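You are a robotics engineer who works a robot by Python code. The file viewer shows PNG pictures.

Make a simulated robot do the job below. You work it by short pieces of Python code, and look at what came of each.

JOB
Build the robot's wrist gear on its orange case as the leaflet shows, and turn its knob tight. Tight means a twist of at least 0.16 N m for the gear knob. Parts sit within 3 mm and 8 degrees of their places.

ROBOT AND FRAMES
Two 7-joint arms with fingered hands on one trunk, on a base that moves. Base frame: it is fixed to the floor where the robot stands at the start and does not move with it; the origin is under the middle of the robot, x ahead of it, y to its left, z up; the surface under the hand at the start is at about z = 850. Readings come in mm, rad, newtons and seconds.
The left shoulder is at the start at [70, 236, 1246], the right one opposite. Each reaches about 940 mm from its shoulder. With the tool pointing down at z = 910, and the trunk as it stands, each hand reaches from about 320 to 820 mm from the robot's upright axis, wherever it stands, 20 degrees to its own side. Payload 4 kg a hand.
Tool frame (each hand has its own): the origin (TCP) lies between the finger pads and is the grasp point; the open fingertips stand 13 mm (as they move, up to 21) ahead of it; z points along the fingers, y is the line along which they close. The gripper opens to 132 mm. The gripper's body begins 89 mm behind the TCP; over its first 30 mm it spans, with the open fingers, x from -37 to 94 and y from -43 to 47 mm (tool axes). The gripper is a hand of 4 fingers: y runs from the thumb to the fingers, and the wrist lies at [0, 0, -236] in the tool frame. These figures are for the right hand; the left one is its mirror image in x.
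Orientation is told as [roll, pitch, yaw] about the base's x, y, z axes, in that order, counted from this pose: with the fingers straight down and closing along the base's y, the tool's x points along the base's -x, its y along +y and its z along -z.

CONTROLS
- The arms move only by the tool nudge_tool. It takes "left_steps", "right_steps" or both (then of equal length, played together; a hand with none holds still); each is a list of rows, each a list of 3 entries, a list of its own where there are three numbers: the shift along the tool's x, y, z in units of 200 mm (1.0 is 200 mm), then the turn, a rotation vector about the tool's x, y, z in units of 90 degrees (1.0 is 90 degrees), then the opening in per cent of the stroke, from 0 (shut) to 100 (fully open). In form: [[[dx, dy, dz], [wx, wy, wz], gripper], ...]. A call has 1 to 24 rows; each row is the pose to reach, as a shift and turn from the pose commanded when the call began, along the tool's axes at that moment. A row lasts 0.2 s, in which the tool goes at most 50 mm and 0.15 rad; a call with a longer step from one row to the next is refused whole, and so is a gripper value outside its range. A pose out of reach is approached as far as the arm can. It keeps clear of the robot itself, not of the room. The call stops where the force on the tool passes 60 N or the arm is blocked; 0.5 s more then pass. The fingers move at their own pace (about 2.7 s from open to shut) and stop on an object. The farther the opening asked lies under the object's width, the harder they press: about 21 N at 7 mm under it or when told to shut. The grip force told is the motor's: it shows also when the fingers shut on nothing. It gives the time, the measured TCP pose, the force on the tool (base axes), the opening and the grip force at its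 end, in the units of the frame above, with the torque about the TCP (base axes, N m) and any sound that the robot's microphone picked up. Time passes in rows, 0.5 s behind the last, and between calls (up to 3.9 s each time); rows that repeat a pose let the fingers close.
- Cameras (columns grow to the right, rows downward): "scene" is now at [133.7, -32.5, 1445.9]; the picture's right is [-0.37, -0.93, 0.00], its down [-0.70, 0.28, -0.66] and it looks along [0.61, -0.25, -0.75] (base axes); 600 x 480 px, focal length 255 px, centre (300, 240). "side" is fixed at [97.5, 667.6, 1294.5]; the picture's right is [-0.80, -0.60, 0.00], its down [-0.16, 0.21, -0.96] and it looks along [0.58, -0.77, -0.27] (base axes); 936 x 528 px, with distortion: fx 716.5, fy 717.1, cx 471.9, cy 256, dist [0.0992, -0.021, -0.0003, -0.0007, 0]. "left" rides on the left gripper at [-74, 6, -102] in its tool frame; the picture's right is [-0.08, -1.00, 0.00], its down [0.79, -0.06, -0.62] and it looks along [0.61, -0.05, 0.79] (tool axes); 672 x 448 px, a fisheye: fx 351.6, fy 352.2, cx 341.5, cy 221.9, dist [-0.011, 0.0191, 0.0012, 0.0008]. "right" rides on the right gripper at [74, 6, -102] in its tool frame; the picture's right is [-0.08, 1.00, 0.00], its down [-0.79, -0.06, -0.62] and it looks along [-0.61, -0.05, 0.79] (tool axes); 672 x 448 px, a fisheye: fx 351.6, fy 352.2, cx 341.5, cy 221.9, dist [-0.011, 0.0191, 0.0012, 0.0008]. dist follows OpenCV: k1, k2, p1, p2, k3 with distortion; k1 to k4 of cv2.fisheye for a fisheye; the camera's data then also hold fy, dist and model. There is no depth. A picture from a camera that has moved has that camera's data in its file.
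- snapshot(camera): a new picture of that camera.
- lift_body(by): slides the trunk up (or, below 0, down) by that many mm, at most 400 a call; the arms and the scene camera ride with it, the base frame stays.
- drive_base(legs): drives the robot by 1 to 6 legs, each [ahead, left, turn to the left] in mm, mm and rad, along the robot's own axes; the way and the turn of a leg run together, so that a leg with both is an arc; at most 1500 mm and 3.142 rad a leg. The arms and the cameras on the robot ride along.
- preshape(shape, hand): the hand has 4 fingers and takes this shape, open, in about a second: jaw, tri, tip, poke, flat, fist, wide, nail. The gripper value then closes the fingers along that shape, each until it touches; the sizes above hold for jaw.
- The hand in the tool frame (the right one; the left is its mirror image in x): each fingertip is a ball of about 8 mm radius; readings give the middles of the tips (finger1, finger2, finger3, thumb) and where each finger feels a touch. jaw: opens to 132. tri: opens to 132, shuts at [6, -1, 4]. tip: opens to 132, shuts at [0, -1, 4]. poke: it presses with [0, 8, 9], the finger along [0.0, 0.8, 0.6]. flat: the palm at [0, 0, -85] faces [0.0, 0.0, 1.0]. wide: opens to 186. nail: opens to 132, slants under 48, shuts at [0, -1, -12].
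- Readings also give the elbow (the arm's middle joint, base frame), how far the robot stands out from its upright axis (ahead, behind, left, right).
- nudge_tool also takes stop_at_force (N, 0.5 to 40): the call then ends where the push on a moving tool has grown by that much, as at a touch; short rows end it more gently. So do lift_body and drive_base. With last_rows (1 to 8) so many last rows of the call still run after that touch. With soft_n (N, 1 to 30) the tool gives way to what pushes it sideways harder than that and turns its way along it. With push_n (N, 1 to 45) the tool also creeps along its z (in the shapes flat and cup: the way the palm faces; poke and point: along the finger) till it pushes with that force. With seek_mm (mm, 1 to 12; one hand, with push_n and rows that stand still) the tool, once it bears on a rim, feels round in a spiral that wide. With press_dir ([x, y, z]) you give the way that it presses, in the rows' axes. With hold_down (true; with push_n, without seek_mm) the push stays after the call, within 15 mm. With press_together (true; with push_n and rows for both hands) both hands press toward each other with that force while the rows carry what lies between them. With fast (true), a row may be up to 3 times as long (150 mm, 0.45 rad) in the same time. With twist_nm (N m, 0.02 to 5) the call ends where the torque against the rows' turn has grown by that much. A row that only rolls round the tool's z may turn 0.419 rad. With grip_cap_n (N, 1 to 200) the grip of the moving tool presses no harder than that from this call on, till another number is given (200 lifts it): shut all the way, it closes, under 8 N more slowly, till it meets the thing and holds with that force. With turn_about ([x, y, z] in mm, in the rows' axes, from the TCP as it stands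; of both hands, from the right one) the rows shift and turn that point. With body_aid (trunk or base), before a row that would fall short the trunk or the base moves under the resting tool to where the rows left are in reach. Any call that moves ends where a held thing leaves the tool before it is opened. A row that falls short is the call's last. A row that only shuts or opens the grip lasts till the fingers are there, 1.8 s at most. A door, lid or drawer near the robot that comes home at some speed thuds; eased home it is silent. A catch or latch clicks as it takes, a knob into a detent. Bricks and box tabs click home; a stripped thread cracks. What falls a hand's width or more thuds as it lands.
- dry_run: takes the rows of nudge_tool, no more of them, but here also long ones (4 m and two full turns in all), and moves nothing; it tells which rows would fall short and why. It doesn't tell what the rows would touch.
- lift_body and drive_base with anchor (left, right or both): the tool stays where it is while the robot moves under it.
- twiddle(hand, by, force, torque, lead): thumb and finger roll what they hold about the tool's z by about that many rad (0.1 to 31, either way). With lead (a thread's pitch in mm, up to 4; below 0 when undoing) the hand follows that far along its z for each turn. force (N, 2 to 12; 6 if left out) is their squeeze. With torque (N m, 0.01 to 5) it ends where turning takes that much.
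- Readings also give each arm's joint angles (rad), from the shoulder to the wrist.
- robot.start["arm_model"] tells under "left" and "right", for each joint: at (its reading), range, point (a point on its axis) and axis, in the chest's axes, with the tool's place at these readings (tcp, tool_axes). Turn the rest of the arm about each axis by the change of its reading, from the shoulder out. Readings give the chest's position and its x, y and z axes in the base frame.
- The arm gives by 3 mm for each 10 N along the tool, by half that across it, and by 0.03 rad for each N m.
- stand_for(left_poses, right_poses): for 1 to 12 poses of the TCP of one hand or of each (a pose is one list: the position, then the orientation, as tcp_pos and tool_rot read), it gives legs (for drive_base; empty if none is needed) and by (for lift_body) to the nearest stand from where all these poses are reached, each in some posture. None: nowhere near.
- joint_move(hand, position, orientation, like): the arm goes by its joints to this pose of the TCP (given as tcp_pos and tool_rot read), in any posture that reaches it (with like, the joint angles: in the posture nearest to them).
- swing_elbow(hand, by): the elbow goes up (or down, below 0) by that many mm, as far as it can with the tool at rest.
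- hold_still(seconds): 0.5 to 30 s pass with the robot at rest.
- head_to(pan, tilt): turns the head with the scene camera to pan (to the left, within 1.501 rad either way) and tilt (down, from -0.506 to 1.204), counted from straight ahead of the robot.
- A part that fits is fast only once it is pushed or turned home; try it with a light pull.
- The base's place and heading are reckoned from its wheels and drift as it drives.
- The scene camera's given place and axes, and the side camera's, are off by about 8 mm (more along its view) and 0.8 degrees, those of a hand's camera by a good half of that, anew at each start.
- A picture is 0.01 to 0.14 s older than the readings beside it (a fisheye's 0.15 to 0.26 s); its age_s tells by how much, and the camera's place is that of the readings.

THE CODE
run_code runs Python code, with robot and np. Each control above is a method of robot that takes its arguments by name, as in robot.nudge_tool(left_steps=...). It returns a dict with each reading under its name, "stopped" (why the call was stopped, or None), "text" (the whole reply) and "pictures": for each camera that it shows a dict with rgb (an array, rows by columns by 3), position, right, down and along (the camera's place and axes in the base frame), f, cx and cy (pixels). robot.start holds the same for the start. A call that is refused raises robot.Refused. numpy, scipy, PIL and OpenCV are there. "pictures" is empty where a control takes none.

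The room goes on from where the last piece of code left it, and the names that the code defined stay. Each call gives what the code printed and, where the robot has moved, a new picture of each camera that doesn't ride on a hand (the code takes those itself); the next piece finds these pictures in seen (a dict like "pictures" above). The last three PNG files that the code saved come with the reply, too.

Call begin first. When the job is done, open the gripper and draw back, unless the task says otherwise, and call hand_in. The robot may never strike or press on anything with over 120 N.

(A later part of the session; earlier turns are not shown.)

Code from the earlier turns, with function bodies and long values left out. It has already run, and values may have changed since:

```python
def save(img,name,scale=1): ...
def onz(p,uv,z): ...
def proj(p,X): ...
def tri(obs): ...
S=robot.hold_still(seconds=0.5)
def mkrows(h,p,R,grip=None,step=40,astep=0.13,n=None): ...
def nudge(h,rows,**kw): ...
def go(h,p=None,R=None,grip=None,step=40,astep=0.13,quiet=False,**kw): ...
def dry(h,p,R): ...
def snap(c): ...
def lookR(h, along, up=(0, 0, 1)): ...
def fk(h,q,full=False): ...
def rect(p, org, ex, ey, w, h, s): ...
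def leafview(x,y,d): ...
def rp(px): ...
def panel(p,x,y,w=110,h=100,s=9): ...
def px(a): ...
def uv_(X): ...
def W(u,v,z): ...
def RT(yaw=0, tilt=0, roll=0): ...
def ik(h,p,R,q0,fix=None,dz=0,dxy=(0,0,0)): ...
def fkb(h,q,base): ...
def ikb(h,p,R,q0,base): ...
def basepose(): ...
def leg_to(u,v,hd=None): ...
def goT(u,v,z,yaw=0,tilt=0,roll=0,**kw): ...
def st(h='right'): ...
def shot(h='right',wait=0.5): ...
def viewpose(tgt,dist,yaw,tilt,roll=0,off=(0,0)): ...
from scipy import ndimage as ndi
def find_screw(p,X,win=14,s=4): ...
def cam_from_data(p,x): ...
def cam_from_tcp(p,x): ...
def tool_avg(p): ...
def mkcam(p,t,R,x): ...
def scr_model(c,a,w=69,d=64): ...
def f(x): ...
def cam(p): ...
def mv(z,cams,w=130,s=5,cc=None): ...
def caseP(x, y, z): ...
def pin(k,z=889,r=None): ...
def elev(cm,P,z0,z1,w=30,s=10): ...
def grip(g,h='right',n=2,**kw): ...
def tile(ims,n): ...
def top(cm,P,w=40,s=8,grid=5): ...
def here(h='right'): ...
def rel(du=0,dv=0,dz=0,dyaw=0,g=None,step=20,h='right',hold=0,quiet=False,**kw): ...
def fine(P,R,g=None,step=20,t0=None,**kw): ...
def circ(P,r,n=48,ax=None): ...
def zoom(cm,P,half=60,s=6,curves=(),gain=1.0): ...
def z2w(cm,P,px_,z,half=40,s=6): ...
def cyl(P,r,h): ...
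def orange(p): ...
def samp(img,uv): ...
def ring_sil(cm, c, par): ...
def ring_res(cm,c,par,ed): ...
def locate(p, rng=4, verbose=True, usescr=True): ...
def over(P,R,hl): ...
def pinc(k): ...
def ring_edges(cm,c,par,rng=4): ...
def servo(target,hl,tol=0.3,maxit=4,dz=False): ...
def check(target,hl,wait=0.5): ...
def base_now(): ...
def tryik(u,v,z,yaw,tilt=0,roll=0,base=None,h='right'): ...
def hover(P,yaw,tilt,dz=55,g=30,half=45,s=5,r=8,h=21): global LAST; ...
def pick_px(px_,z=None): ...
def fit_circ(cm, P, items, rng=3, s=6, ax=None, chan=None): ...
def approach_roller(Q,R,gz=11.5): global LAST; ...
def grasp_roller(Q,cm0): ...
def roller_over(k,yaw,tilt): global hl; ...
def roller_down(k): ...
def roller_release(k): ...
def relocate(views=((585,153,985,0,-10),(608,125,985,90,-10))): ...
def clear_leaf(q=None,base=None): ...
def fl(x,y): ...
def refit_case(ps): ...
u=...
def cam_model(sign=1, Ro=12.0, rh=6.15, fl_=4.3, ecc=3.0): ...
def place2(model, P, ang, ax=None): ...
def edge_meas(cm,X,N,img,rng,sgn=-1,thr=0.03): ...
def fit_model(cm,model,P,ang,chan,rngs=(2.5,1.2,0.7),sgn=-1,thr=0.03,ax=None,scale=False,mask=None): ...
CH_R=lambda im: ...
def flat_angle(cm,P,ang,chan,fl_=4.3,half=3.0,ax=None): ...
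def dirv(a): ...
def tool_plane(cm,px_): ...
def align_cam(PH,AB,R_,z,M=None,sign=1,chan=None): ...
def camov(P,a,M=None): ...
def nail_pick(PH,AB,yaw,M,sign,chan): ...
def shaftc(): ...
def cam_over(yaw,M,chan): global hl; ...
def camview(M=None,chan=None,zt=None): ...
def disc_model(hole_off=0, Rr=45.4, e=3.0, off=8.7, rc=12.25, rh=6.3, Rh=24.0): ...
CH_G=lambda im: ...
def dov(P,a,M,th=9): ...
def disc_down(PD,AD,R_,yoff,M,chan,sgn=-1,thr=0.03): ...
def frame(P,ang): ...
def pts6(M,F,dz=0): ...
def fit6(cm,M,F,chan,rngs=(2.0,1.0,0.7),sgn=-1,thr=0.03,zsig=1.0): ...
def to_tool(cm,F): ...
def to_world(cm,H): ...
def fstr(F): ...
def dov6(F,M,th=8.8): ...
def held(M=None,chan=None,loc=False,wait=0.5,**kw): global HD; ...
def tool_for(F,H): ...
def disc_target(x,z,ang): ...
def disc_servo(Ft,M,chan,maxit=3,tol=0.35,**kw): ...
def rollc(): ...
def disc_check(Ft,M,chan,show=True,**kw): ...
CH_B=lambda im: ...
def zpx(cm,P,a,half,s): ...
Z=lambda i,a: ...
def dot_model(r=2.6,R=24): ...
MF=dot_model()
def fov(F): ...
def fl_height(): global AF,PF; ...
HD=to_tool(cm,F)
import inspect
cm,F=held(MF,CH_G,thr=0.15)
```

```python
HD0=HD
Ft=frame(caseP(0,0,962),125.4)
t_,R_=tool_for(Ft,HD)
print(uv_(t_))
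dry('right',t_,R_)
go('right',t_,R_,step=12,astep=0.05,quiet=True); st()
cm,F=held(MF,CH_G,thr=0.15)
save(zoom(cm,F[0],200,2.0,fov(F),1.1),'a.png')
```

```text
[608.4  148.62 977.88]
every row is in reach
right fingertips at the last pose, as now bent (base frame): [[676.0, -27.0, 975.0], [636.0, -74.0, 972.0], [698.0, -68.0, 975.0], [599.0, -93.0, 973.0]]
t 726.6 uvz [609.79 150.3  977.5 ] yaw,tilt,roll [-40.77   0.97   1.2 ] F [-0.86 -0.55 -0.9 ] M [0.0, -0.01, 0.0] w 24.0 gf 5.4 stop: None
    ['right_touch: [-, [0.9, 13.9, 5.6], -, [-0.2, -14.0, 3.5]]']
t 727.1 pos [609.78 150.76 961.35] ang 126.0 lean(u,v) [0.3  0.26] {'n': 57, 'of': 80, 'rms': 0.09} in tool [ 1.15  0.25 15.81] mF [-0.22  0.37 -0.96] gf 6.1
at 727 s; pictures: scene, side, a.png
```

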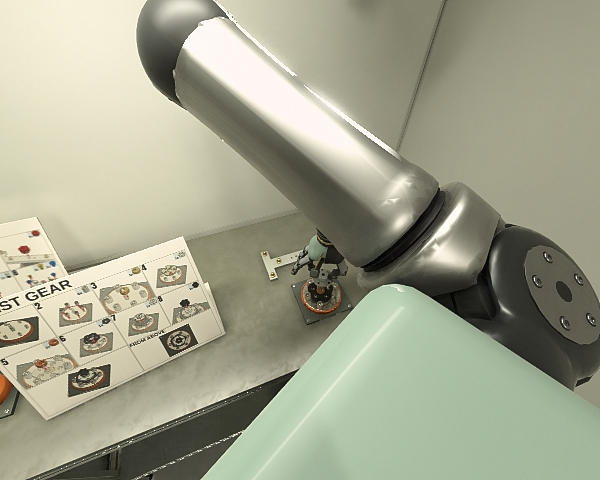

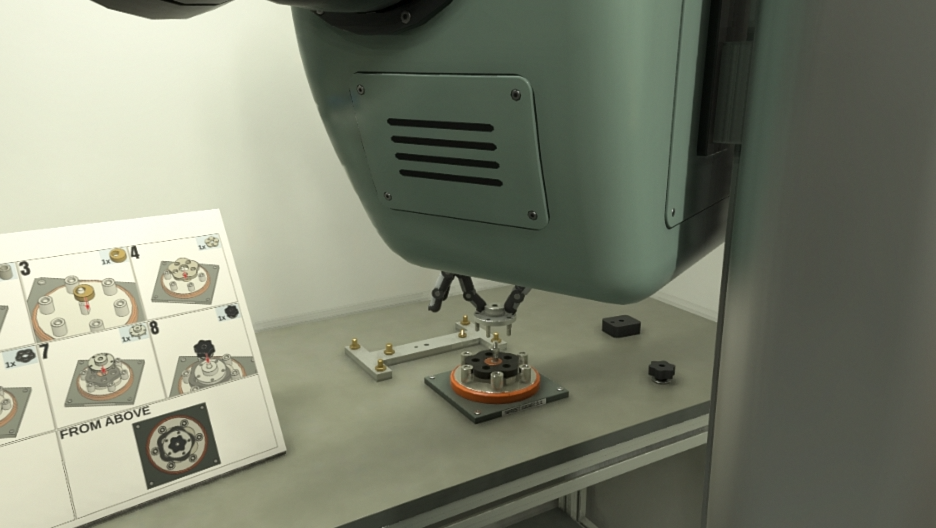

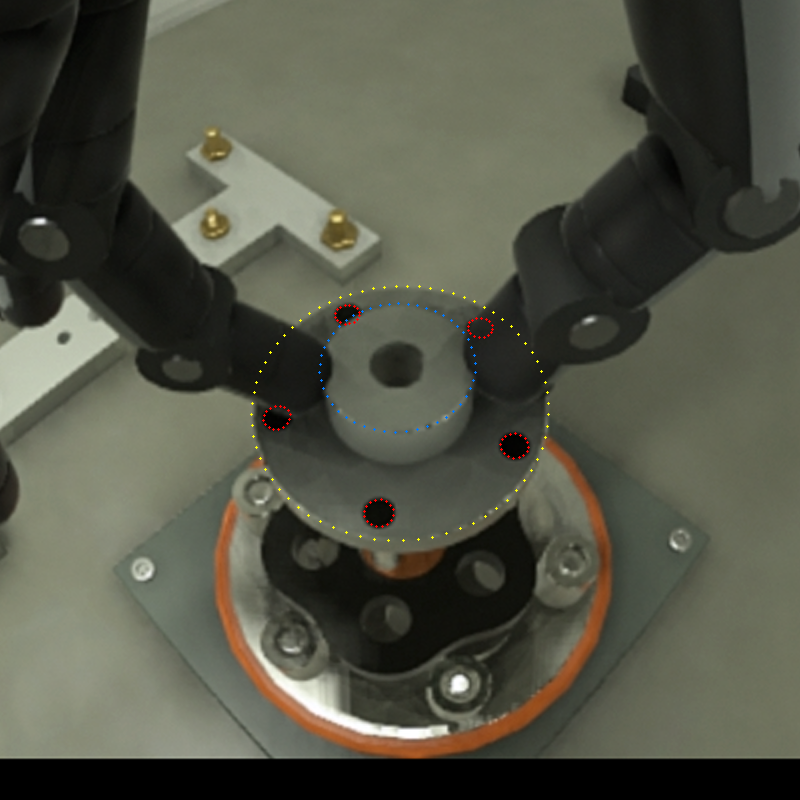

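```python
HD0=HD
rel(-1.5,-1,-24,step=6)
Ft=frame(caseP(0,0,934),125.4)
cm,F=disc_servo(Ft,MF,CH_G,thr=0.15)
print(fstr(F))
save(zoom(cm,F[0],180,2.2,fov(F),1.1),'a.png')
```

```text
t 728.4 uvz [609.48 148.35 953.9 ] yaw,tilt,roll [-40.77   0.97   1.2 ] F [ 0.55 -0.32 -1.5 ] M [0.0, -0.01, -0.02] w 24.0 gf 6.2 stop: None
    ['right_touch: [-, [1.1, 13.9, 5.5], -, [-0.1, -14.3, 4.3]]']
locate: ring pts 64 screws [0, 2] shift [-1.19  0.24  0.84] rot [ 0.01  0.   -0.02] rms 0.29
  err [-1.01 -0.28 -4.36] rot [ 0.23 -0.15 -0.65] {'n': 57, 'of': 80, 'rms': 0.05} [ 1.16  0.24 15.82]
  err [0.97 0.78 0.54] rot [-0.43  0.14  0.25] {'n': 55, 'of': 80, 'rms': 0.02} [ 1.19  0.22 15.8 ]
  err [-0.03 -0.18  0.19] rot [-0.09  0.12  0.21] {'n': 58, 'of': 80, 'rms': 0.08} [ 1.16  0.25 15.83]
pos [608.18 149.87 933.81] ang 125.2 lean(u,v) [-0.12 -0.08]
at 731 s; pictures: scene, side, a.png
```

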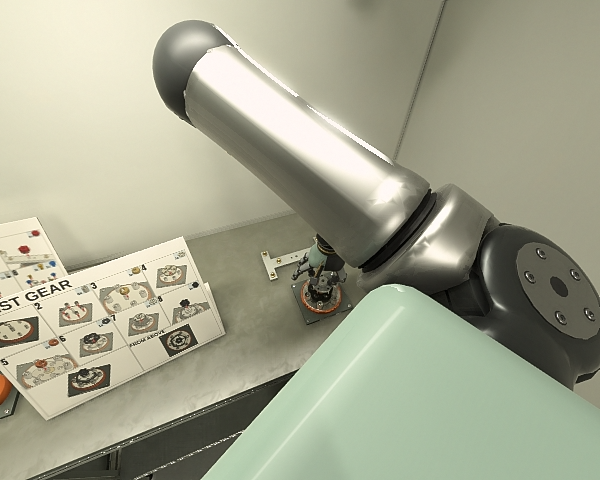

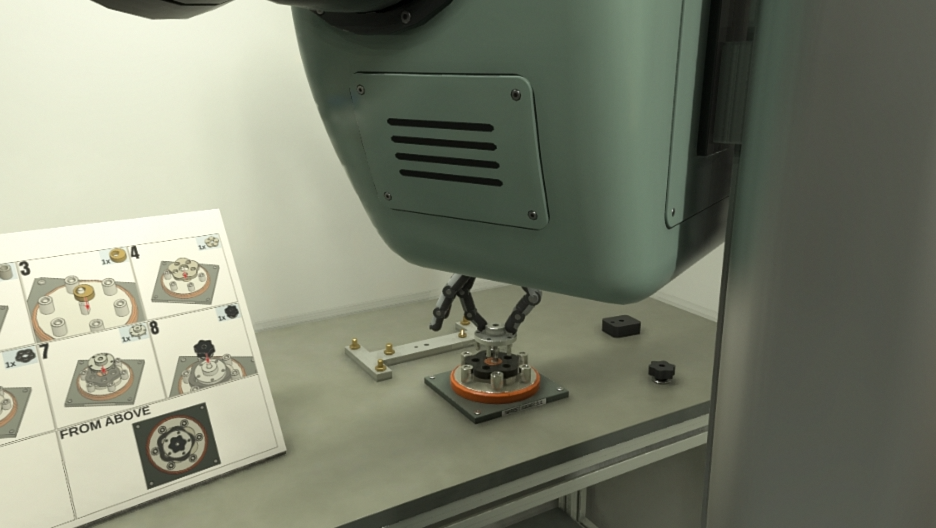

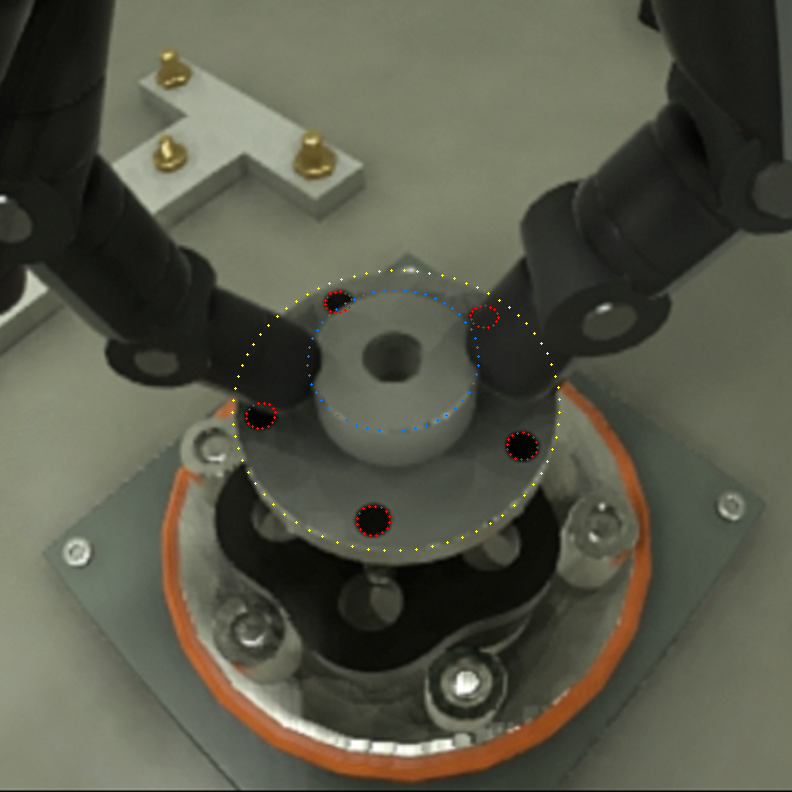

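```python
rel(0,0,-12,step=0.8,stop_at_force=3)
Ft=frame(caseP(0,0,922),125.4)
cm,F=disc_check(Ft,MF,CH_G,show=False,thr=0.15); print(fstr(F))
save(zoom(cm,F[0],180,2.2,fov(F),1.1),'a.png')
```

```text
t 734.5 uvz [608.96 148.58 936.7 ] yaw,tilt,roll [-41.69   0.86   1.55] F [ 0.31 -0.52 -1.3 ] M [0.03, -0.01, -0.02] w 24.0 gf 5.9 stop: None
    ['right_touch: [-, [1.0, 13.9, 5.7], -, [-0.1, -13.3, 4.1]]']
  err [-0.56  0.28  0.95] rot [-0.23 -0.3   0.3 ] {'n': 56, 'of': 80, 'rms': 0.09} [ 1.25  0.23 15.83] mF [-0.25 -0.28 -0.88]
pos [608.71 149.41 921.05] ang 125.1 lean(u,v) [ 0.3  -0.23]
at 735 s; pictures: scene, side, a.png
```

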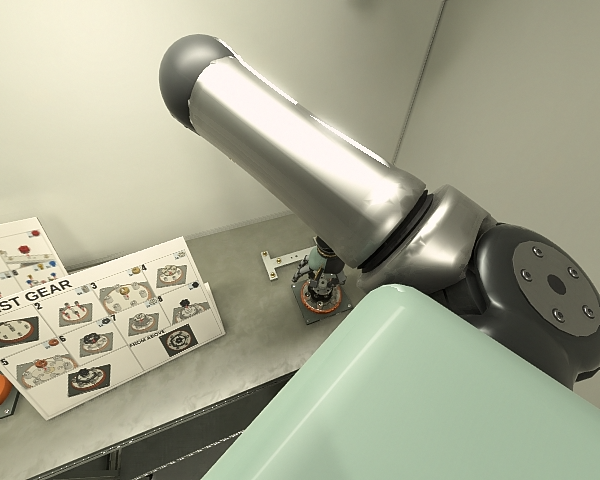

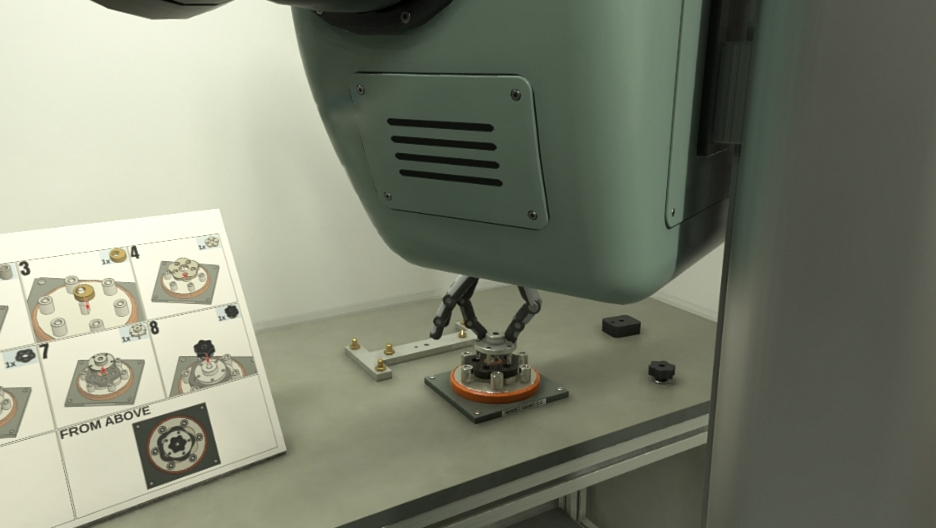

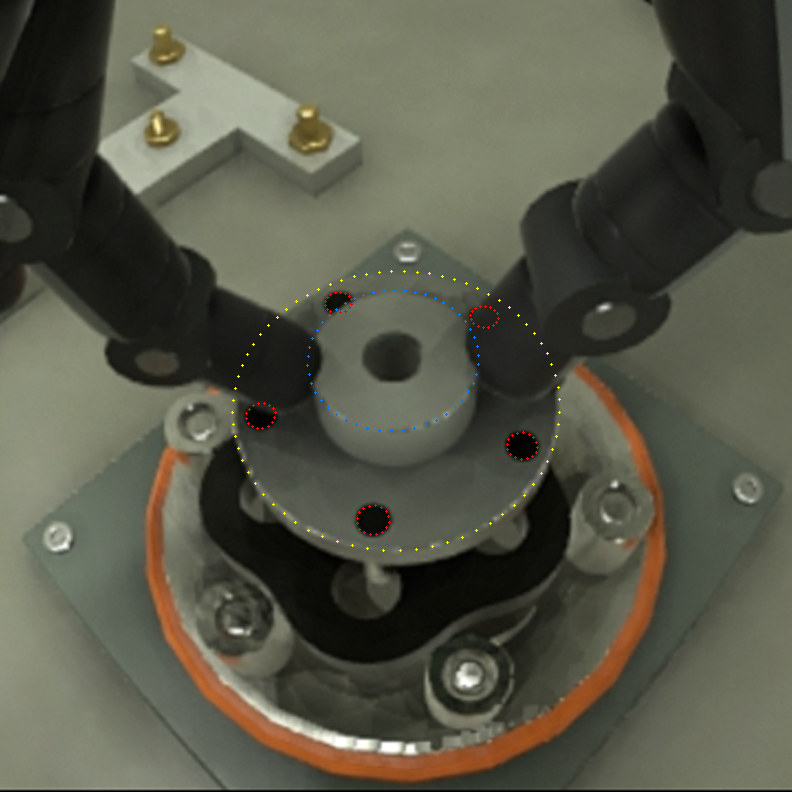

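```python
rel(-0.4,0.2,-10,step=0.8,stop_at_force=3)
Ft=frame(caseP(0,0,911),125.4)
cm,F=disc_check(Ft,MF,CH_G,show=False,thr=0.15); print(fstr(F))
save(zoom(cm,F[0],180,2.2,fov(F),1.1),'a.png')
```

```text
t 737.9 uvz [609.17 148.33 927.4 ] yaw,tilt,roll [-41.69   0.97   1.55] F [ 0.2  -0.24 -0.2 ] M [-0.05, 0.02, -0.05] w 23.7 gf 6.3 stop: None
    ['right_touch: [-, [2.0, 14.5, 4.7], -, [0.3, -14.1, 4.7]]']
  err [-0.36 -0.49 -0.37] rot [ 0.44 -0.44 -0.49] {'n': 58, 'of': 80, 'rms': 0.09} [ 1.3  -0.   15.84] mF [-0.64 -0.4  -0.67]
pos [608.51 150.19 911.37] ang 125.9 lean(u,v) [0.44 0.44]
at 738 s; pictures: scene, side, a.png
```

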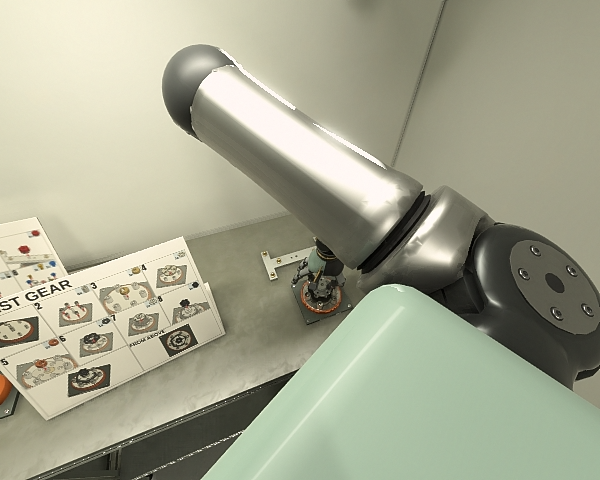

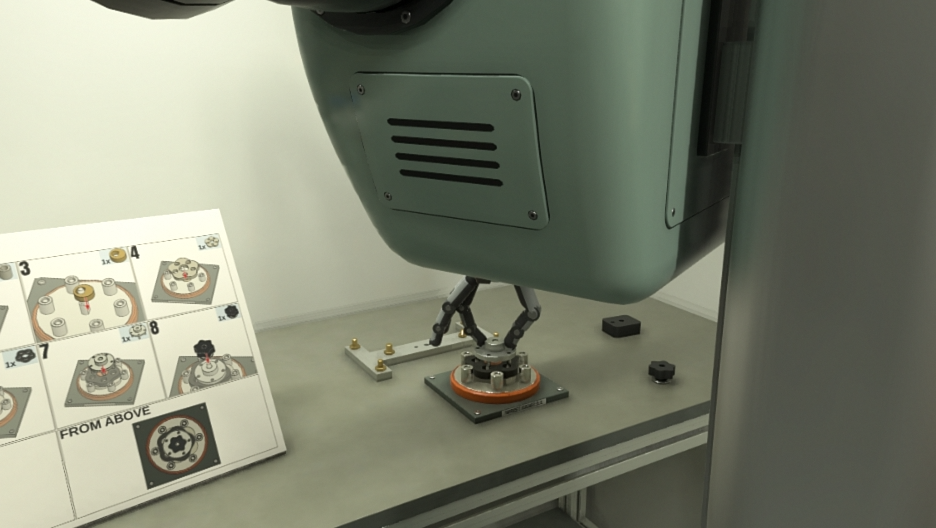

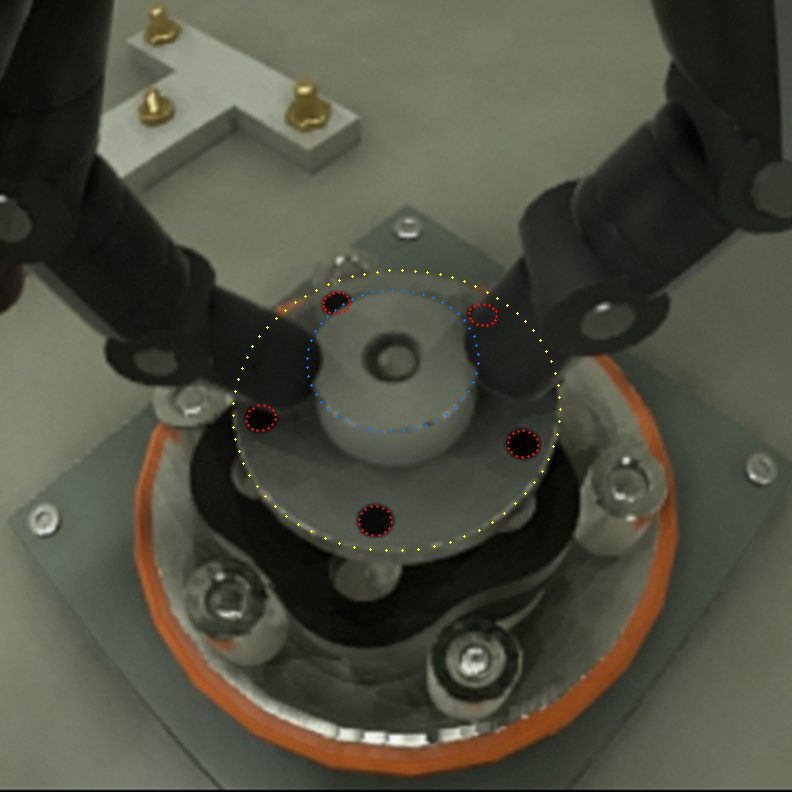

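```python
rel(-0.4,-0.1,-8,step=0.7,stop_at_force=3)
Ft=frame(caseP(0,0,903),125.4)
cm,F=disc_check(Ft,MF,CH_G,show=False,thr=0.15); print(fstr(F))
save(zoom(cm,F[0],180,2.2,fov(F),1.1),'a.png')
```

```text
t 740.7 uvz [609.04 149.47 923.4 ] yaw,tilt,roll [-41.63   1.03   1.78] F [1.54 2.11 3.2 ] M [-0.01, -0.04, -0.01] w 17.6 gf 5.7 stop: stopped in row 9 (right hand): the force on the tool changed by as much as was asked; the commanded pose now lies on the row's line, as far along as the tool got
    ['right_touch: [-, [2.6, 12.0, 11.4], -, [-0.6, -16.5, 11.4]]', "stopped in row 9 (right hand): the force on the tool changed by as much as was asked; the commanded pose now lies on the row's line, as far along as the tool got"]
  err [-0.67  0.13 -4.87] rot [-1.98  0.11  1.13] {'n': 11, 'of': 80, 'rms': 0.07} [ 0.43 -0.96 15.79] mF [2.33 1.33 2.35]
pos [608.82 149.56 907.87] ang 124.3 lean(u,v) [-0.13 -1.98]
at 741 s; pictures: scene, side, a.png
```

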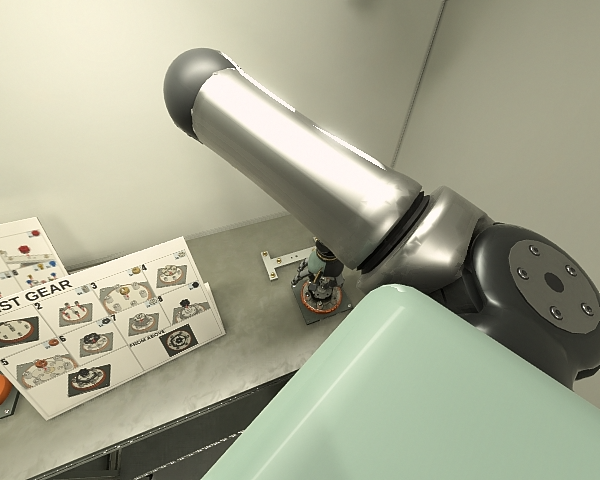

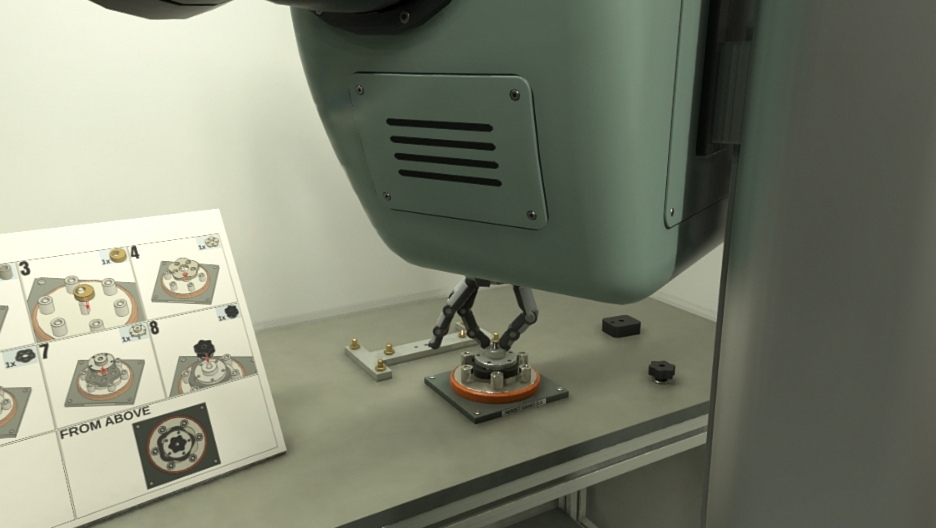

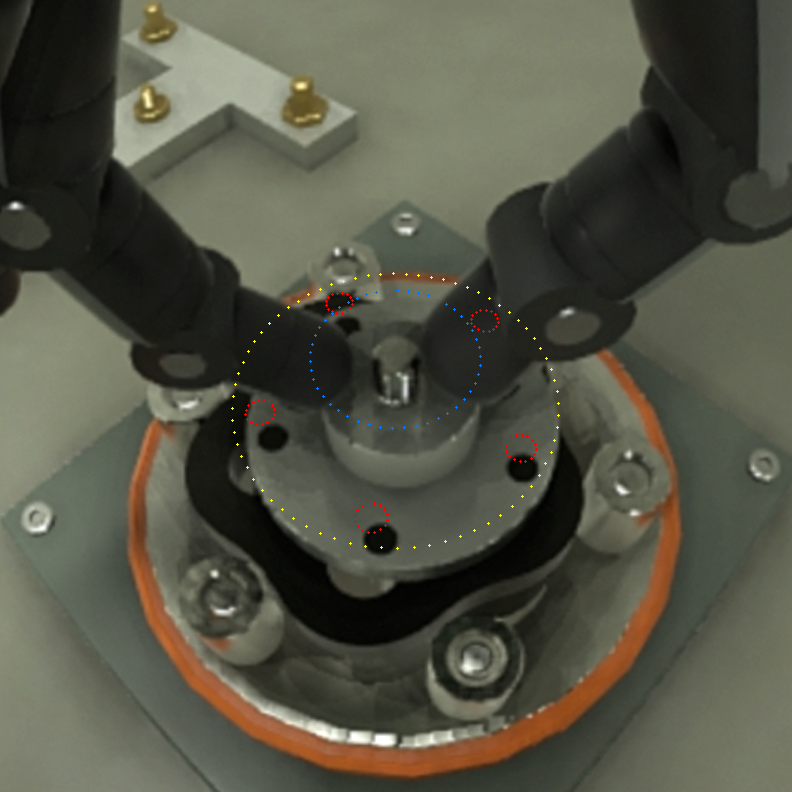

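```python
grip(36,n=2); st()
rel(0,0,12,step=6)
p=shot(); cm=locate(p)
for z0 in (900,902):
    F,inf=fit6(cm,MF,frame(caseP(0,0,z0),126),CH_G,thr=0.15,zsig=5,rngs=(2.5,1.2,0.7)); print(fstr(F),inf)
save(zoom(cm,F[0],150,2.8,fov(F),1.1),'a.png')
```

```text
t 742.4 uvz [610.43 148.94 922.7 ] yaw,tilt,roll [-41.75   0.92   1.72] F [-0.09 -0.04 -1.3 ] M [0.01, 0.02, 0.0] w 47.1 gf 0.0 stop: None
t 743.3 uvz [609.65 148.74 935.2 ] yaw,tilt,roll [-41.75   0.92   1.72] F [-0.3   0.21 -0.8 ] M [0.01, -0.01, 0.01] w 47.1 gf 0.1 stop: None
locate: ring pts 76 screws [0, 2, 3] shift [0.18 0.2  0.24] rot [-0.   -0.01  0.  ] rms 0.31
pos [607.79 149.38 900.61] ang 124.8 lean(u,v) [-0.06  0.02] {'n': 80, 'of': 80, 'rms': 0.09}
pos [607.76 149.41 900.69] ang 124.8 lean(u,v) [-0.07 -0.  ] {'n': 80, 'of': 80, 'rms': 0.08}
at 744 s; pictures: scene, side, a.png
```

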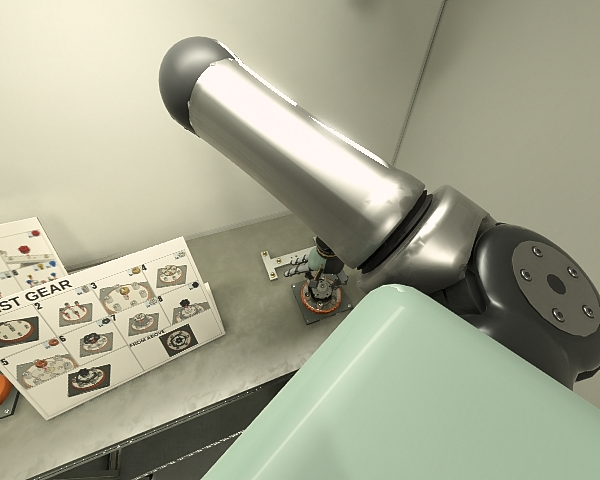

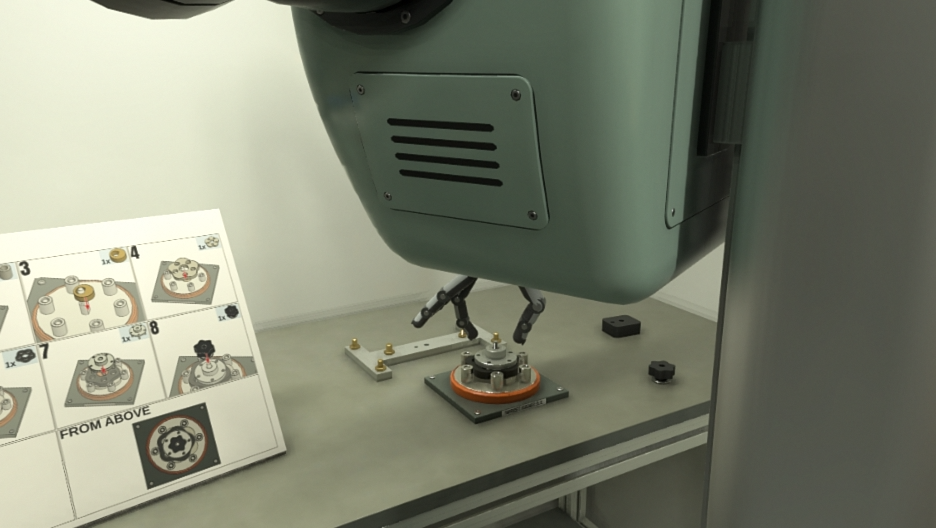

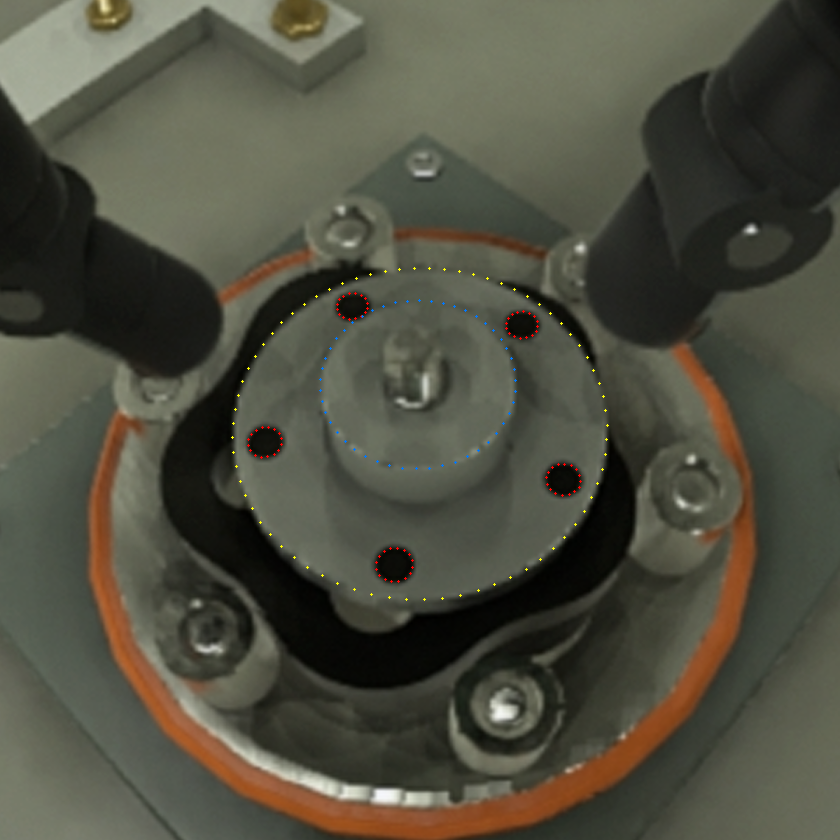

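```python
rel(0,0,45,step=20)
goT(521,-66,975,-20,0,0,grip=60)
p=shot(); cmk1=cam(p)
save(zoom(cmk1,W(521,-66,870),100,4,(),1.5),'a.png')
save(p['rgb'],'b.png',1)
```

```text
t 744.9 uvz [608.81 147.33 979.1 ] yaw,tilt,roll [-41.75   0.92   1.72] F [-0.65  0.28 -0.2 ] M [0.01, -0.03, 0.01] w 47.1 gf 0.0 stop: None
t 746.7 uvz [521.23 -63.65 975.8 ] yaw,tilt,roll [-20.2    0.17  -0.23] F [ 0.07 -0.19 -0.3 ] M [-0.03, -0.01, 0.02] w 78.1 gf 0.1 stop: None
at 747 s; pictures: scene, side, a.png, b.png
```

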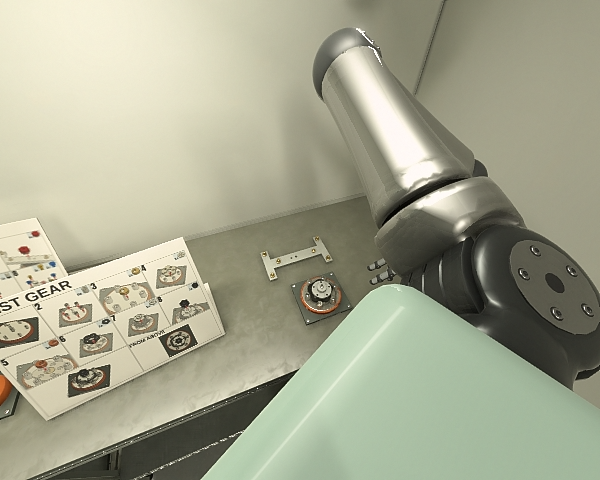

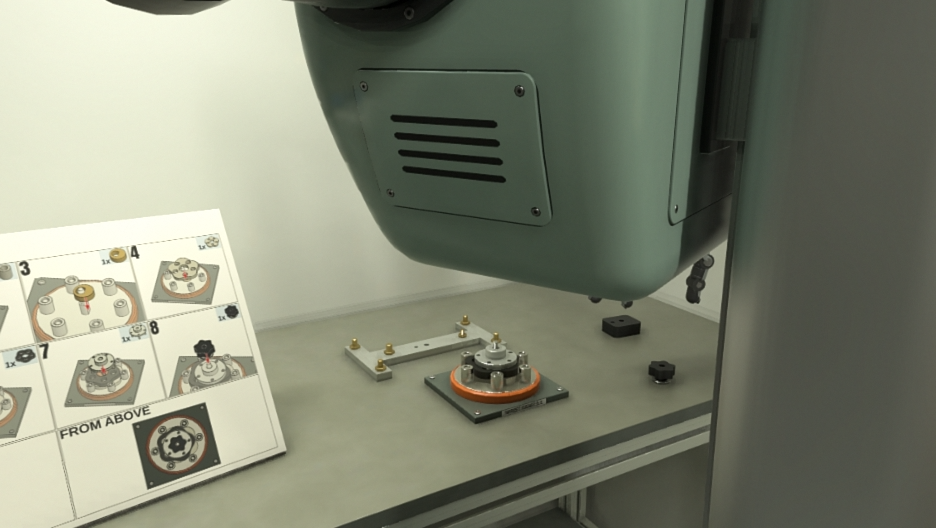

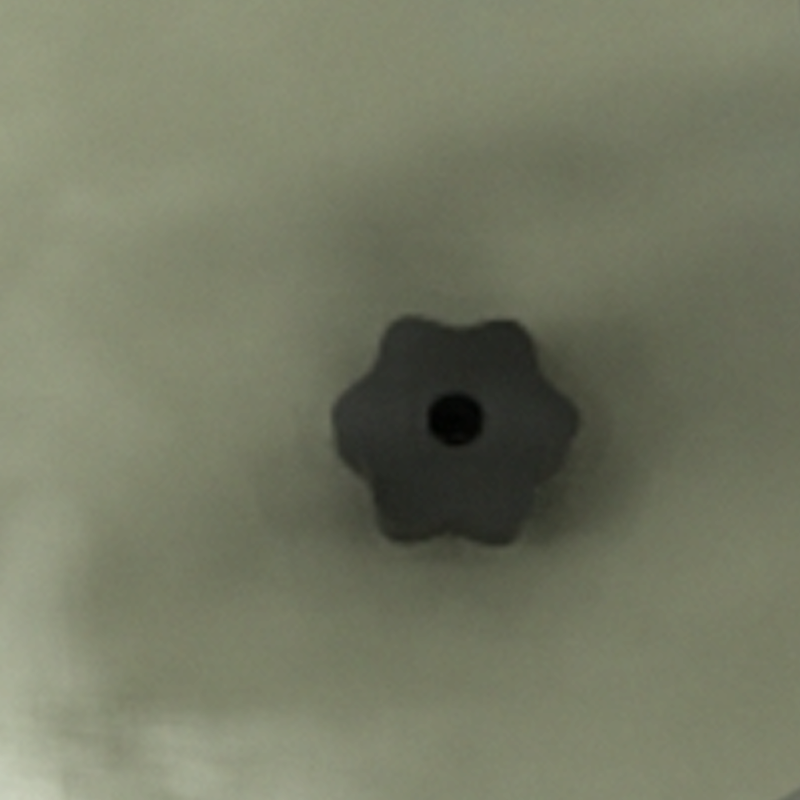

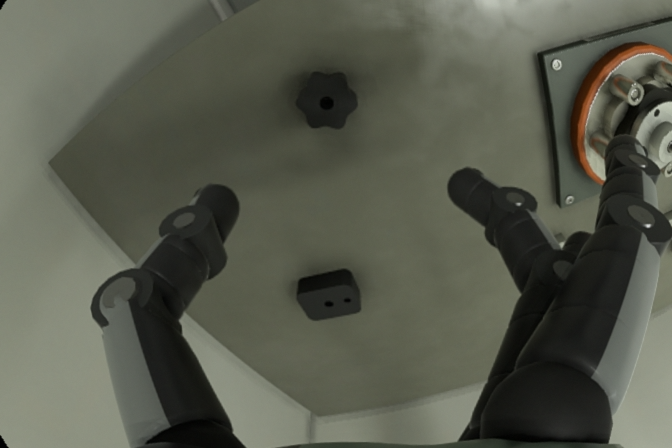

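```python
print(uv_(RT(0,30,0)[:,2]))
def holepx(cm,P,win=25):
    c=proj(cm,P)[0]; g=cm['rgb'].astype(np.float32).mean(2); x0,y0=int(c[0])-win,int(c[1])-win
    sub=ndi.gaussian_filter(g[y0:y0+2*win,x0:x0+2*win],1.0); j=np.unravel_index(np.argmin(ndi.gaussian_filter(sub,2.5)),sub.shape)
    lo=sub[j]; lab,n=ndi.label(sub<lo+0.5*(np.median(sub[max(0,j[0]-14):j[0]+14,max(0,j[1]-14):j[1]+14])-lo)); m=lab==lab[j]
    yy,xx=np.nonzero(m); return np.array([x0+xx.mean(),y0+yy.mean()]),m.sum()
uv1,n1=holepx(cmk1,W(519,-75,875)); print(uv1,n1)
goT(521,-75,920,20,0,0,grip=60)
p=shot(); cmk2=cam(p)
uv2,n2=holepx(cmk2,W(519,-75,875)); print(uv2,n2)
KP=tri([(cmk1,uv1),(cmk2,uv2)]); print(uv_(KP))
save(zoom(cmk2,KP,100,4,(),1.6),'a.png')
```

```text
[ 0.5  -0.   -0.87]
[326.23 102.69] 133
t 748.9 uvz [523.07 -77.11 920.4 ] yaw,tilt,roll [20.48 -0.    0.23] F [ 0.41  0.05 -0.1 ] M [0.0, -0.01, -0.03] w 78.2 gf 0.0 stop: None
[356.36 129.61] 231
[513.82 -72.01 872.34]
at 749 s; pictures: scene, side, a.png
```

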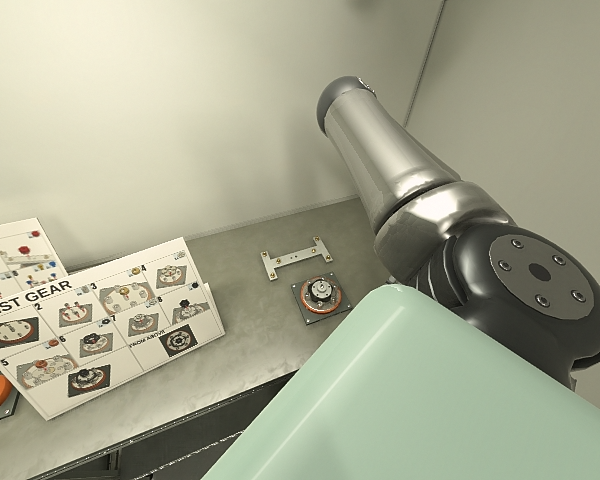

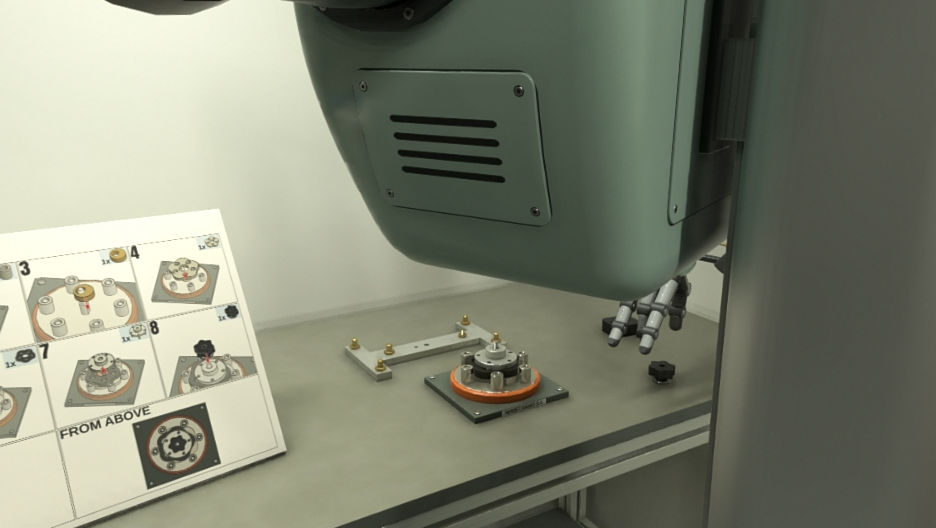

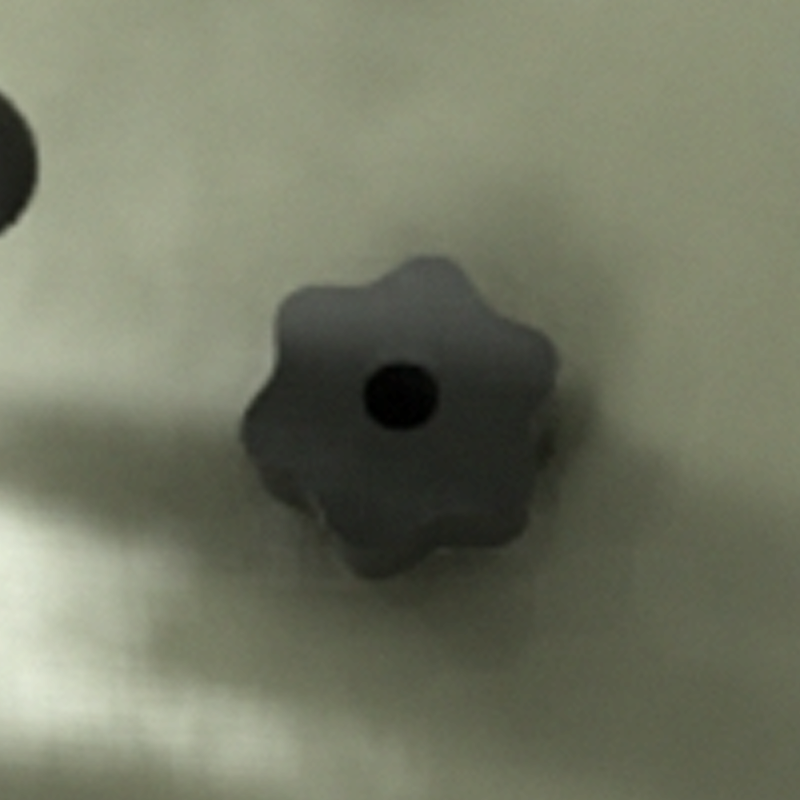

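```python
r=dry('right',W(490,-72,905),RT(0,35,0))
if 'every row' in r['text']:
    goT(490,-72,905,0,35,0)
    p=shot(); cmk3=cam(p)
    print(uv_(cmk3['position']))
    save(zoom(cmk3,KP,100,4,(),1.8),'a.png')
    e_=elev(cmk3,KP,835,895,w=60,s=12); save(np.clip(e_*1.6,0,255).astype(np.uint8),'b.png')
```

```text
every row is in reach
right fingertips at the last pose, as now bent (base frame): [[443.0, -140.0, 901.0], [450.0, -202.0, 900.0], [478.0, -156.0, 926.0], [414.0, -290.0, 902.0]]
t 751.6 uvz [487.22 -70.32 905.2 ] yaw,tilt,roll [ 0.14 34.89 -0.11] F [-0.2   0.24  0.1 ] M [-0.01, -0.01, 0.03] w 78.2 gf 0.0 stop: None
[371.34 -65.16 947.19]
at 752 s; pictures: scene, side, a.png, b.png
```

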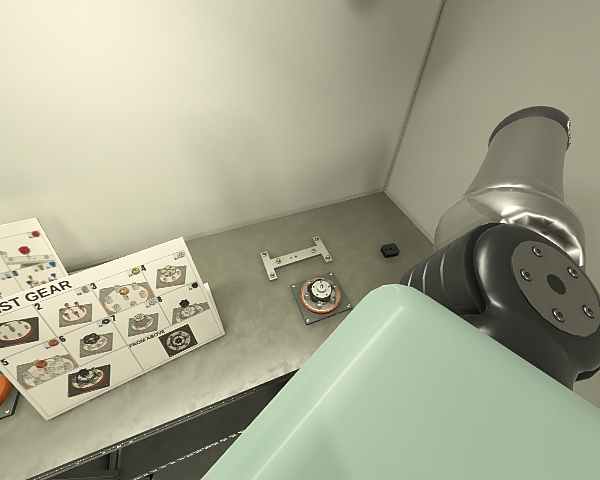

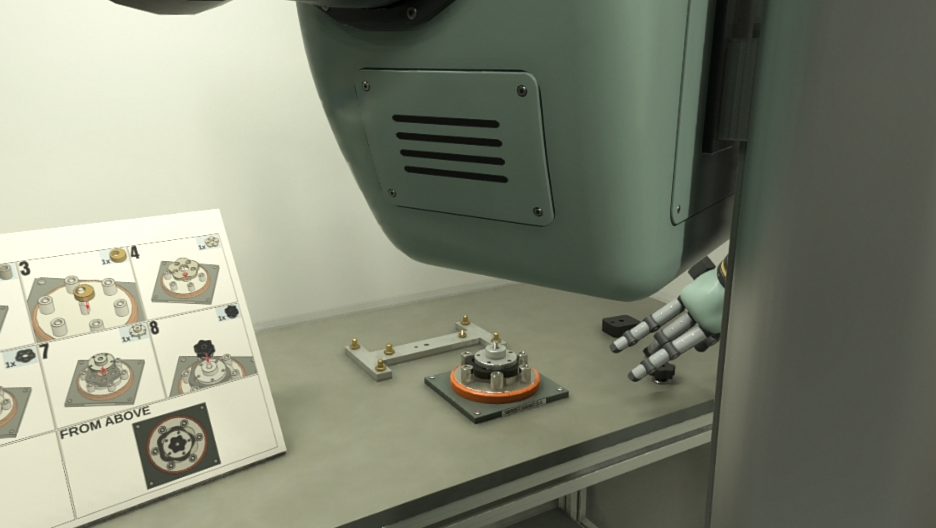

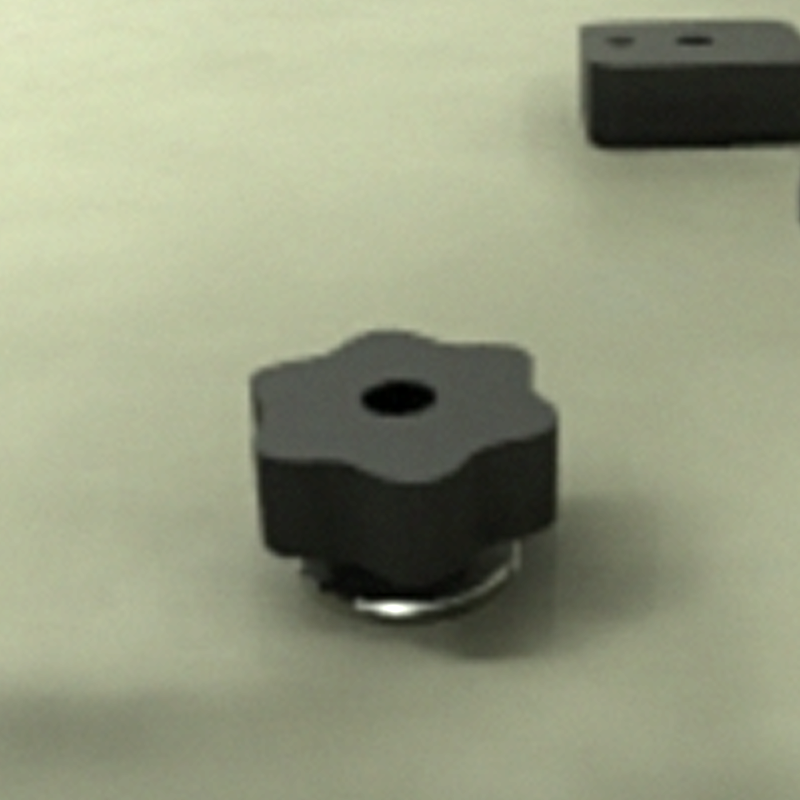

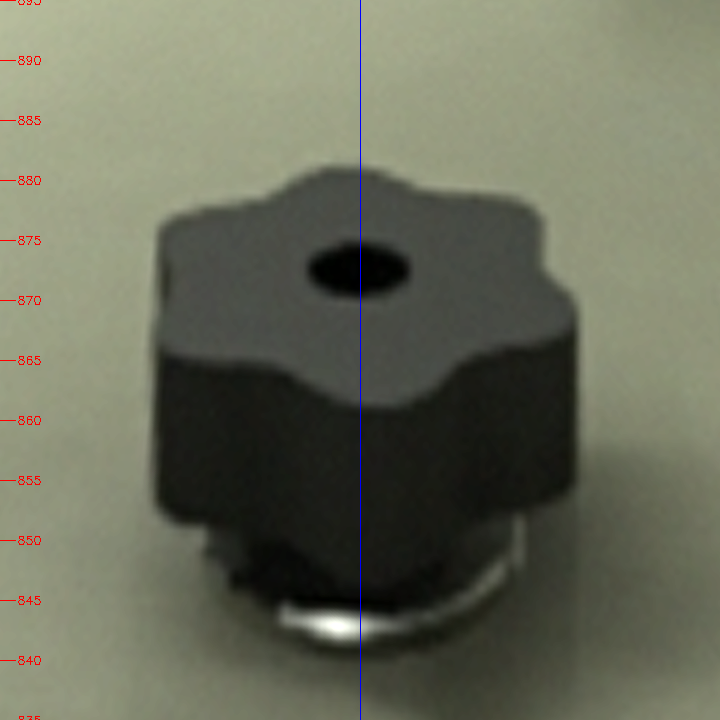

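```python
uv3,n3=holepx(cmk3,KP,win=12); KP=tri([(cmk1,uv1),(cmk2,uv2),(cmk3,uv3)]); print(uv_(KP))
ims=[np.clip(top(c,onz(c,u,KP[2]) if False else KP,w=50,s=8)*1.6,0,255).astype(np.uint8) for c in (cmk1,cmk2,cmk3)]
save(np.hstack(ims),'a.png')
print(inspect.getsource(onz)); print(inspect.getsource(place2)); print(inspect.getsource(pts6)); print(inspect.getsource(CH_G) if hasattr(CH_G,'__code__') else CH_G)
# radial profile in view 3 (top face is lighter than the flanks, darker than the table)
img=np.log(cmk3['rgb'].astype(np.float32).mean(2)+15)
P3=onz(cmk3,uv3,KP[2]); P3=np.array(P3).reshape(-1)
angs=np.arange(0,360,5); X=np.array([P3+17*dirv(a) for a in angs]); N=np.array([dirv(a) for a in angs])
t,w,ok=edge_meas(cmk3,X,N,img,3.5,0)
print([(a,round(17+x,1)) for a,x in zip(angs,t)])
```

```text
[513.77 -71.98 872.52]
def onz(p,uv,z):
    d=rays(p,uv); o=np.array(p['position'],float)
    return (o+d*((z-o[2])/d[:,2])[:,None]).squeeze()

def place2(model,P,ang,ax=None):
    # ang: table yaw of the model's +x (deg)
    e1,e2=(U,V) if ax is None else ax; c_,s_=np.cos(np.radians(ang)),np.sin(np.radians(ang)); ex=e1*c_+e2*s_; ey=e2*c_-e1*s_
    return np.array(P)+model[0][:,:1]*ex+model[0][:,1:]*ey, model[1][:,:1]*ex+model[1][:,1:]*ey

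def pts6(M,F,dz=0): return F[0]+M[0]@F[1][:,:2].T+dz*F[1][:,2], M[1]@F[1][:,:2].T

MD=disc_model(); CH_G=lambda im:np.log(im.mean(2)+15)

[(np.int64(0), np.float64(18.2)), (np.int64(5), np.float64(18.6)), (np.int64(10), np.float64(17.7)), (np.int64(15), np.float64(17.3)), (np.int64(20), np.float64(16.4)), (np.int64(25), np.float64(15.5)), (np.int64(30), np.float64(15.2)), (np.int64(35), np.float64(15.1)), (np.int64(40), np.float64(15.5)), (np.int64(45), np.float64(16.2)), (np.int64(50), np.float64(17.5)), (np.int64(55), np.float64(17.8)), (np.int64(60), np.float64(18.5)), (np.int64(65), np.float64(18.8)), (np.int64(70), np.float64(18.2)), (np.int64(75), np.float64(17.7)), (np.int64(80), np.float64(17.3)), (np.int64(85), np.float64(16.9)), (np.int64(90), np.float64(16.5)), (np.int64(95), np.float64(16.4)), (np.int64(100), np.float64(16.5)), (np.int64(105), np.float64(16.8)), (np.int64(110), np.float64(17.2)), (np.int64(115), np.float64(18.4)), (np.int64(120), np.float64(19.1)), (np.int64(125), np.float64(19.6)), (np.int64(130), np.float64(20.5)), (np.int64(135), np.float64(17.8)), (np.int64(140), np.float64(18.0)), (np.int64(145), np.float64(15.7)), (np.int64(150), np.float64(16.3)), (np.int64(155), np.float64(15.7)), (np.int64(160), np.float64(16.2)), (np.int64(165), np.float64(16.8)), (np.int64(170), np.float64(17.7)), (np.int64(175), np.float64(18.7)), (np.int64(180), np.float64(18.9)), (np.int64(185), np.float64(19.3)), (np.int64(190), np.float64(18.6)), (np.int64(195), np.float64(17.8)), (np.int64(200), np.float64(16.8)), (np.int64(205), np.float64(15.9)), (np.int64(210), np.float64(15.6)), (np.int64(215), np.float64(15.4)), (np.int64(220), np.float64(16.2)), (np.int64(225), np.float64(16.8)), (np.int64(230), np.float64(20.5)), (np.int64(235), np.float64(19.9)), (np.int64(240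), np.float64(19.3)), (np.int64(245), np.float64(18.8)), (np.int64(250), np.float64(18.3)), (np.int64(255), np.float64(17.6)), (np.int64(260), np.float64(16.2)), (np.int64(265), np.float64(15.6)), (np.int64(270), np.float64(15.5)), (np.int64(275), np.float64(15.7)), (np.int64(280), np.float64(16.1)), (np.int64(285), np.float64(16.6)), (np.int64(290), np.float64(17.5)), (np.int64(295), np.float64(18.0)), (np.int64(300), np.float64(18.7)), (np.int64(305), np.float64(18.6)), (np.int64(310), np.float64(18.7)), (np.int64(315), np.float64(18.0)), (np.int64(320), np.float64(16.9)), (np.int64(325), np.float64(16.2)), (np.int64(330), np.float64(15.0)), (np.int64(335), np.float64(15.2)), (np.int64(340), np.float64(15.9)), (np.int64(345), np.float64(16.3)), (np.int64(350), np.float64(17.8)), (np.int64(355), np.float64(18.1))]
at 752 s; pictures: a.png
```

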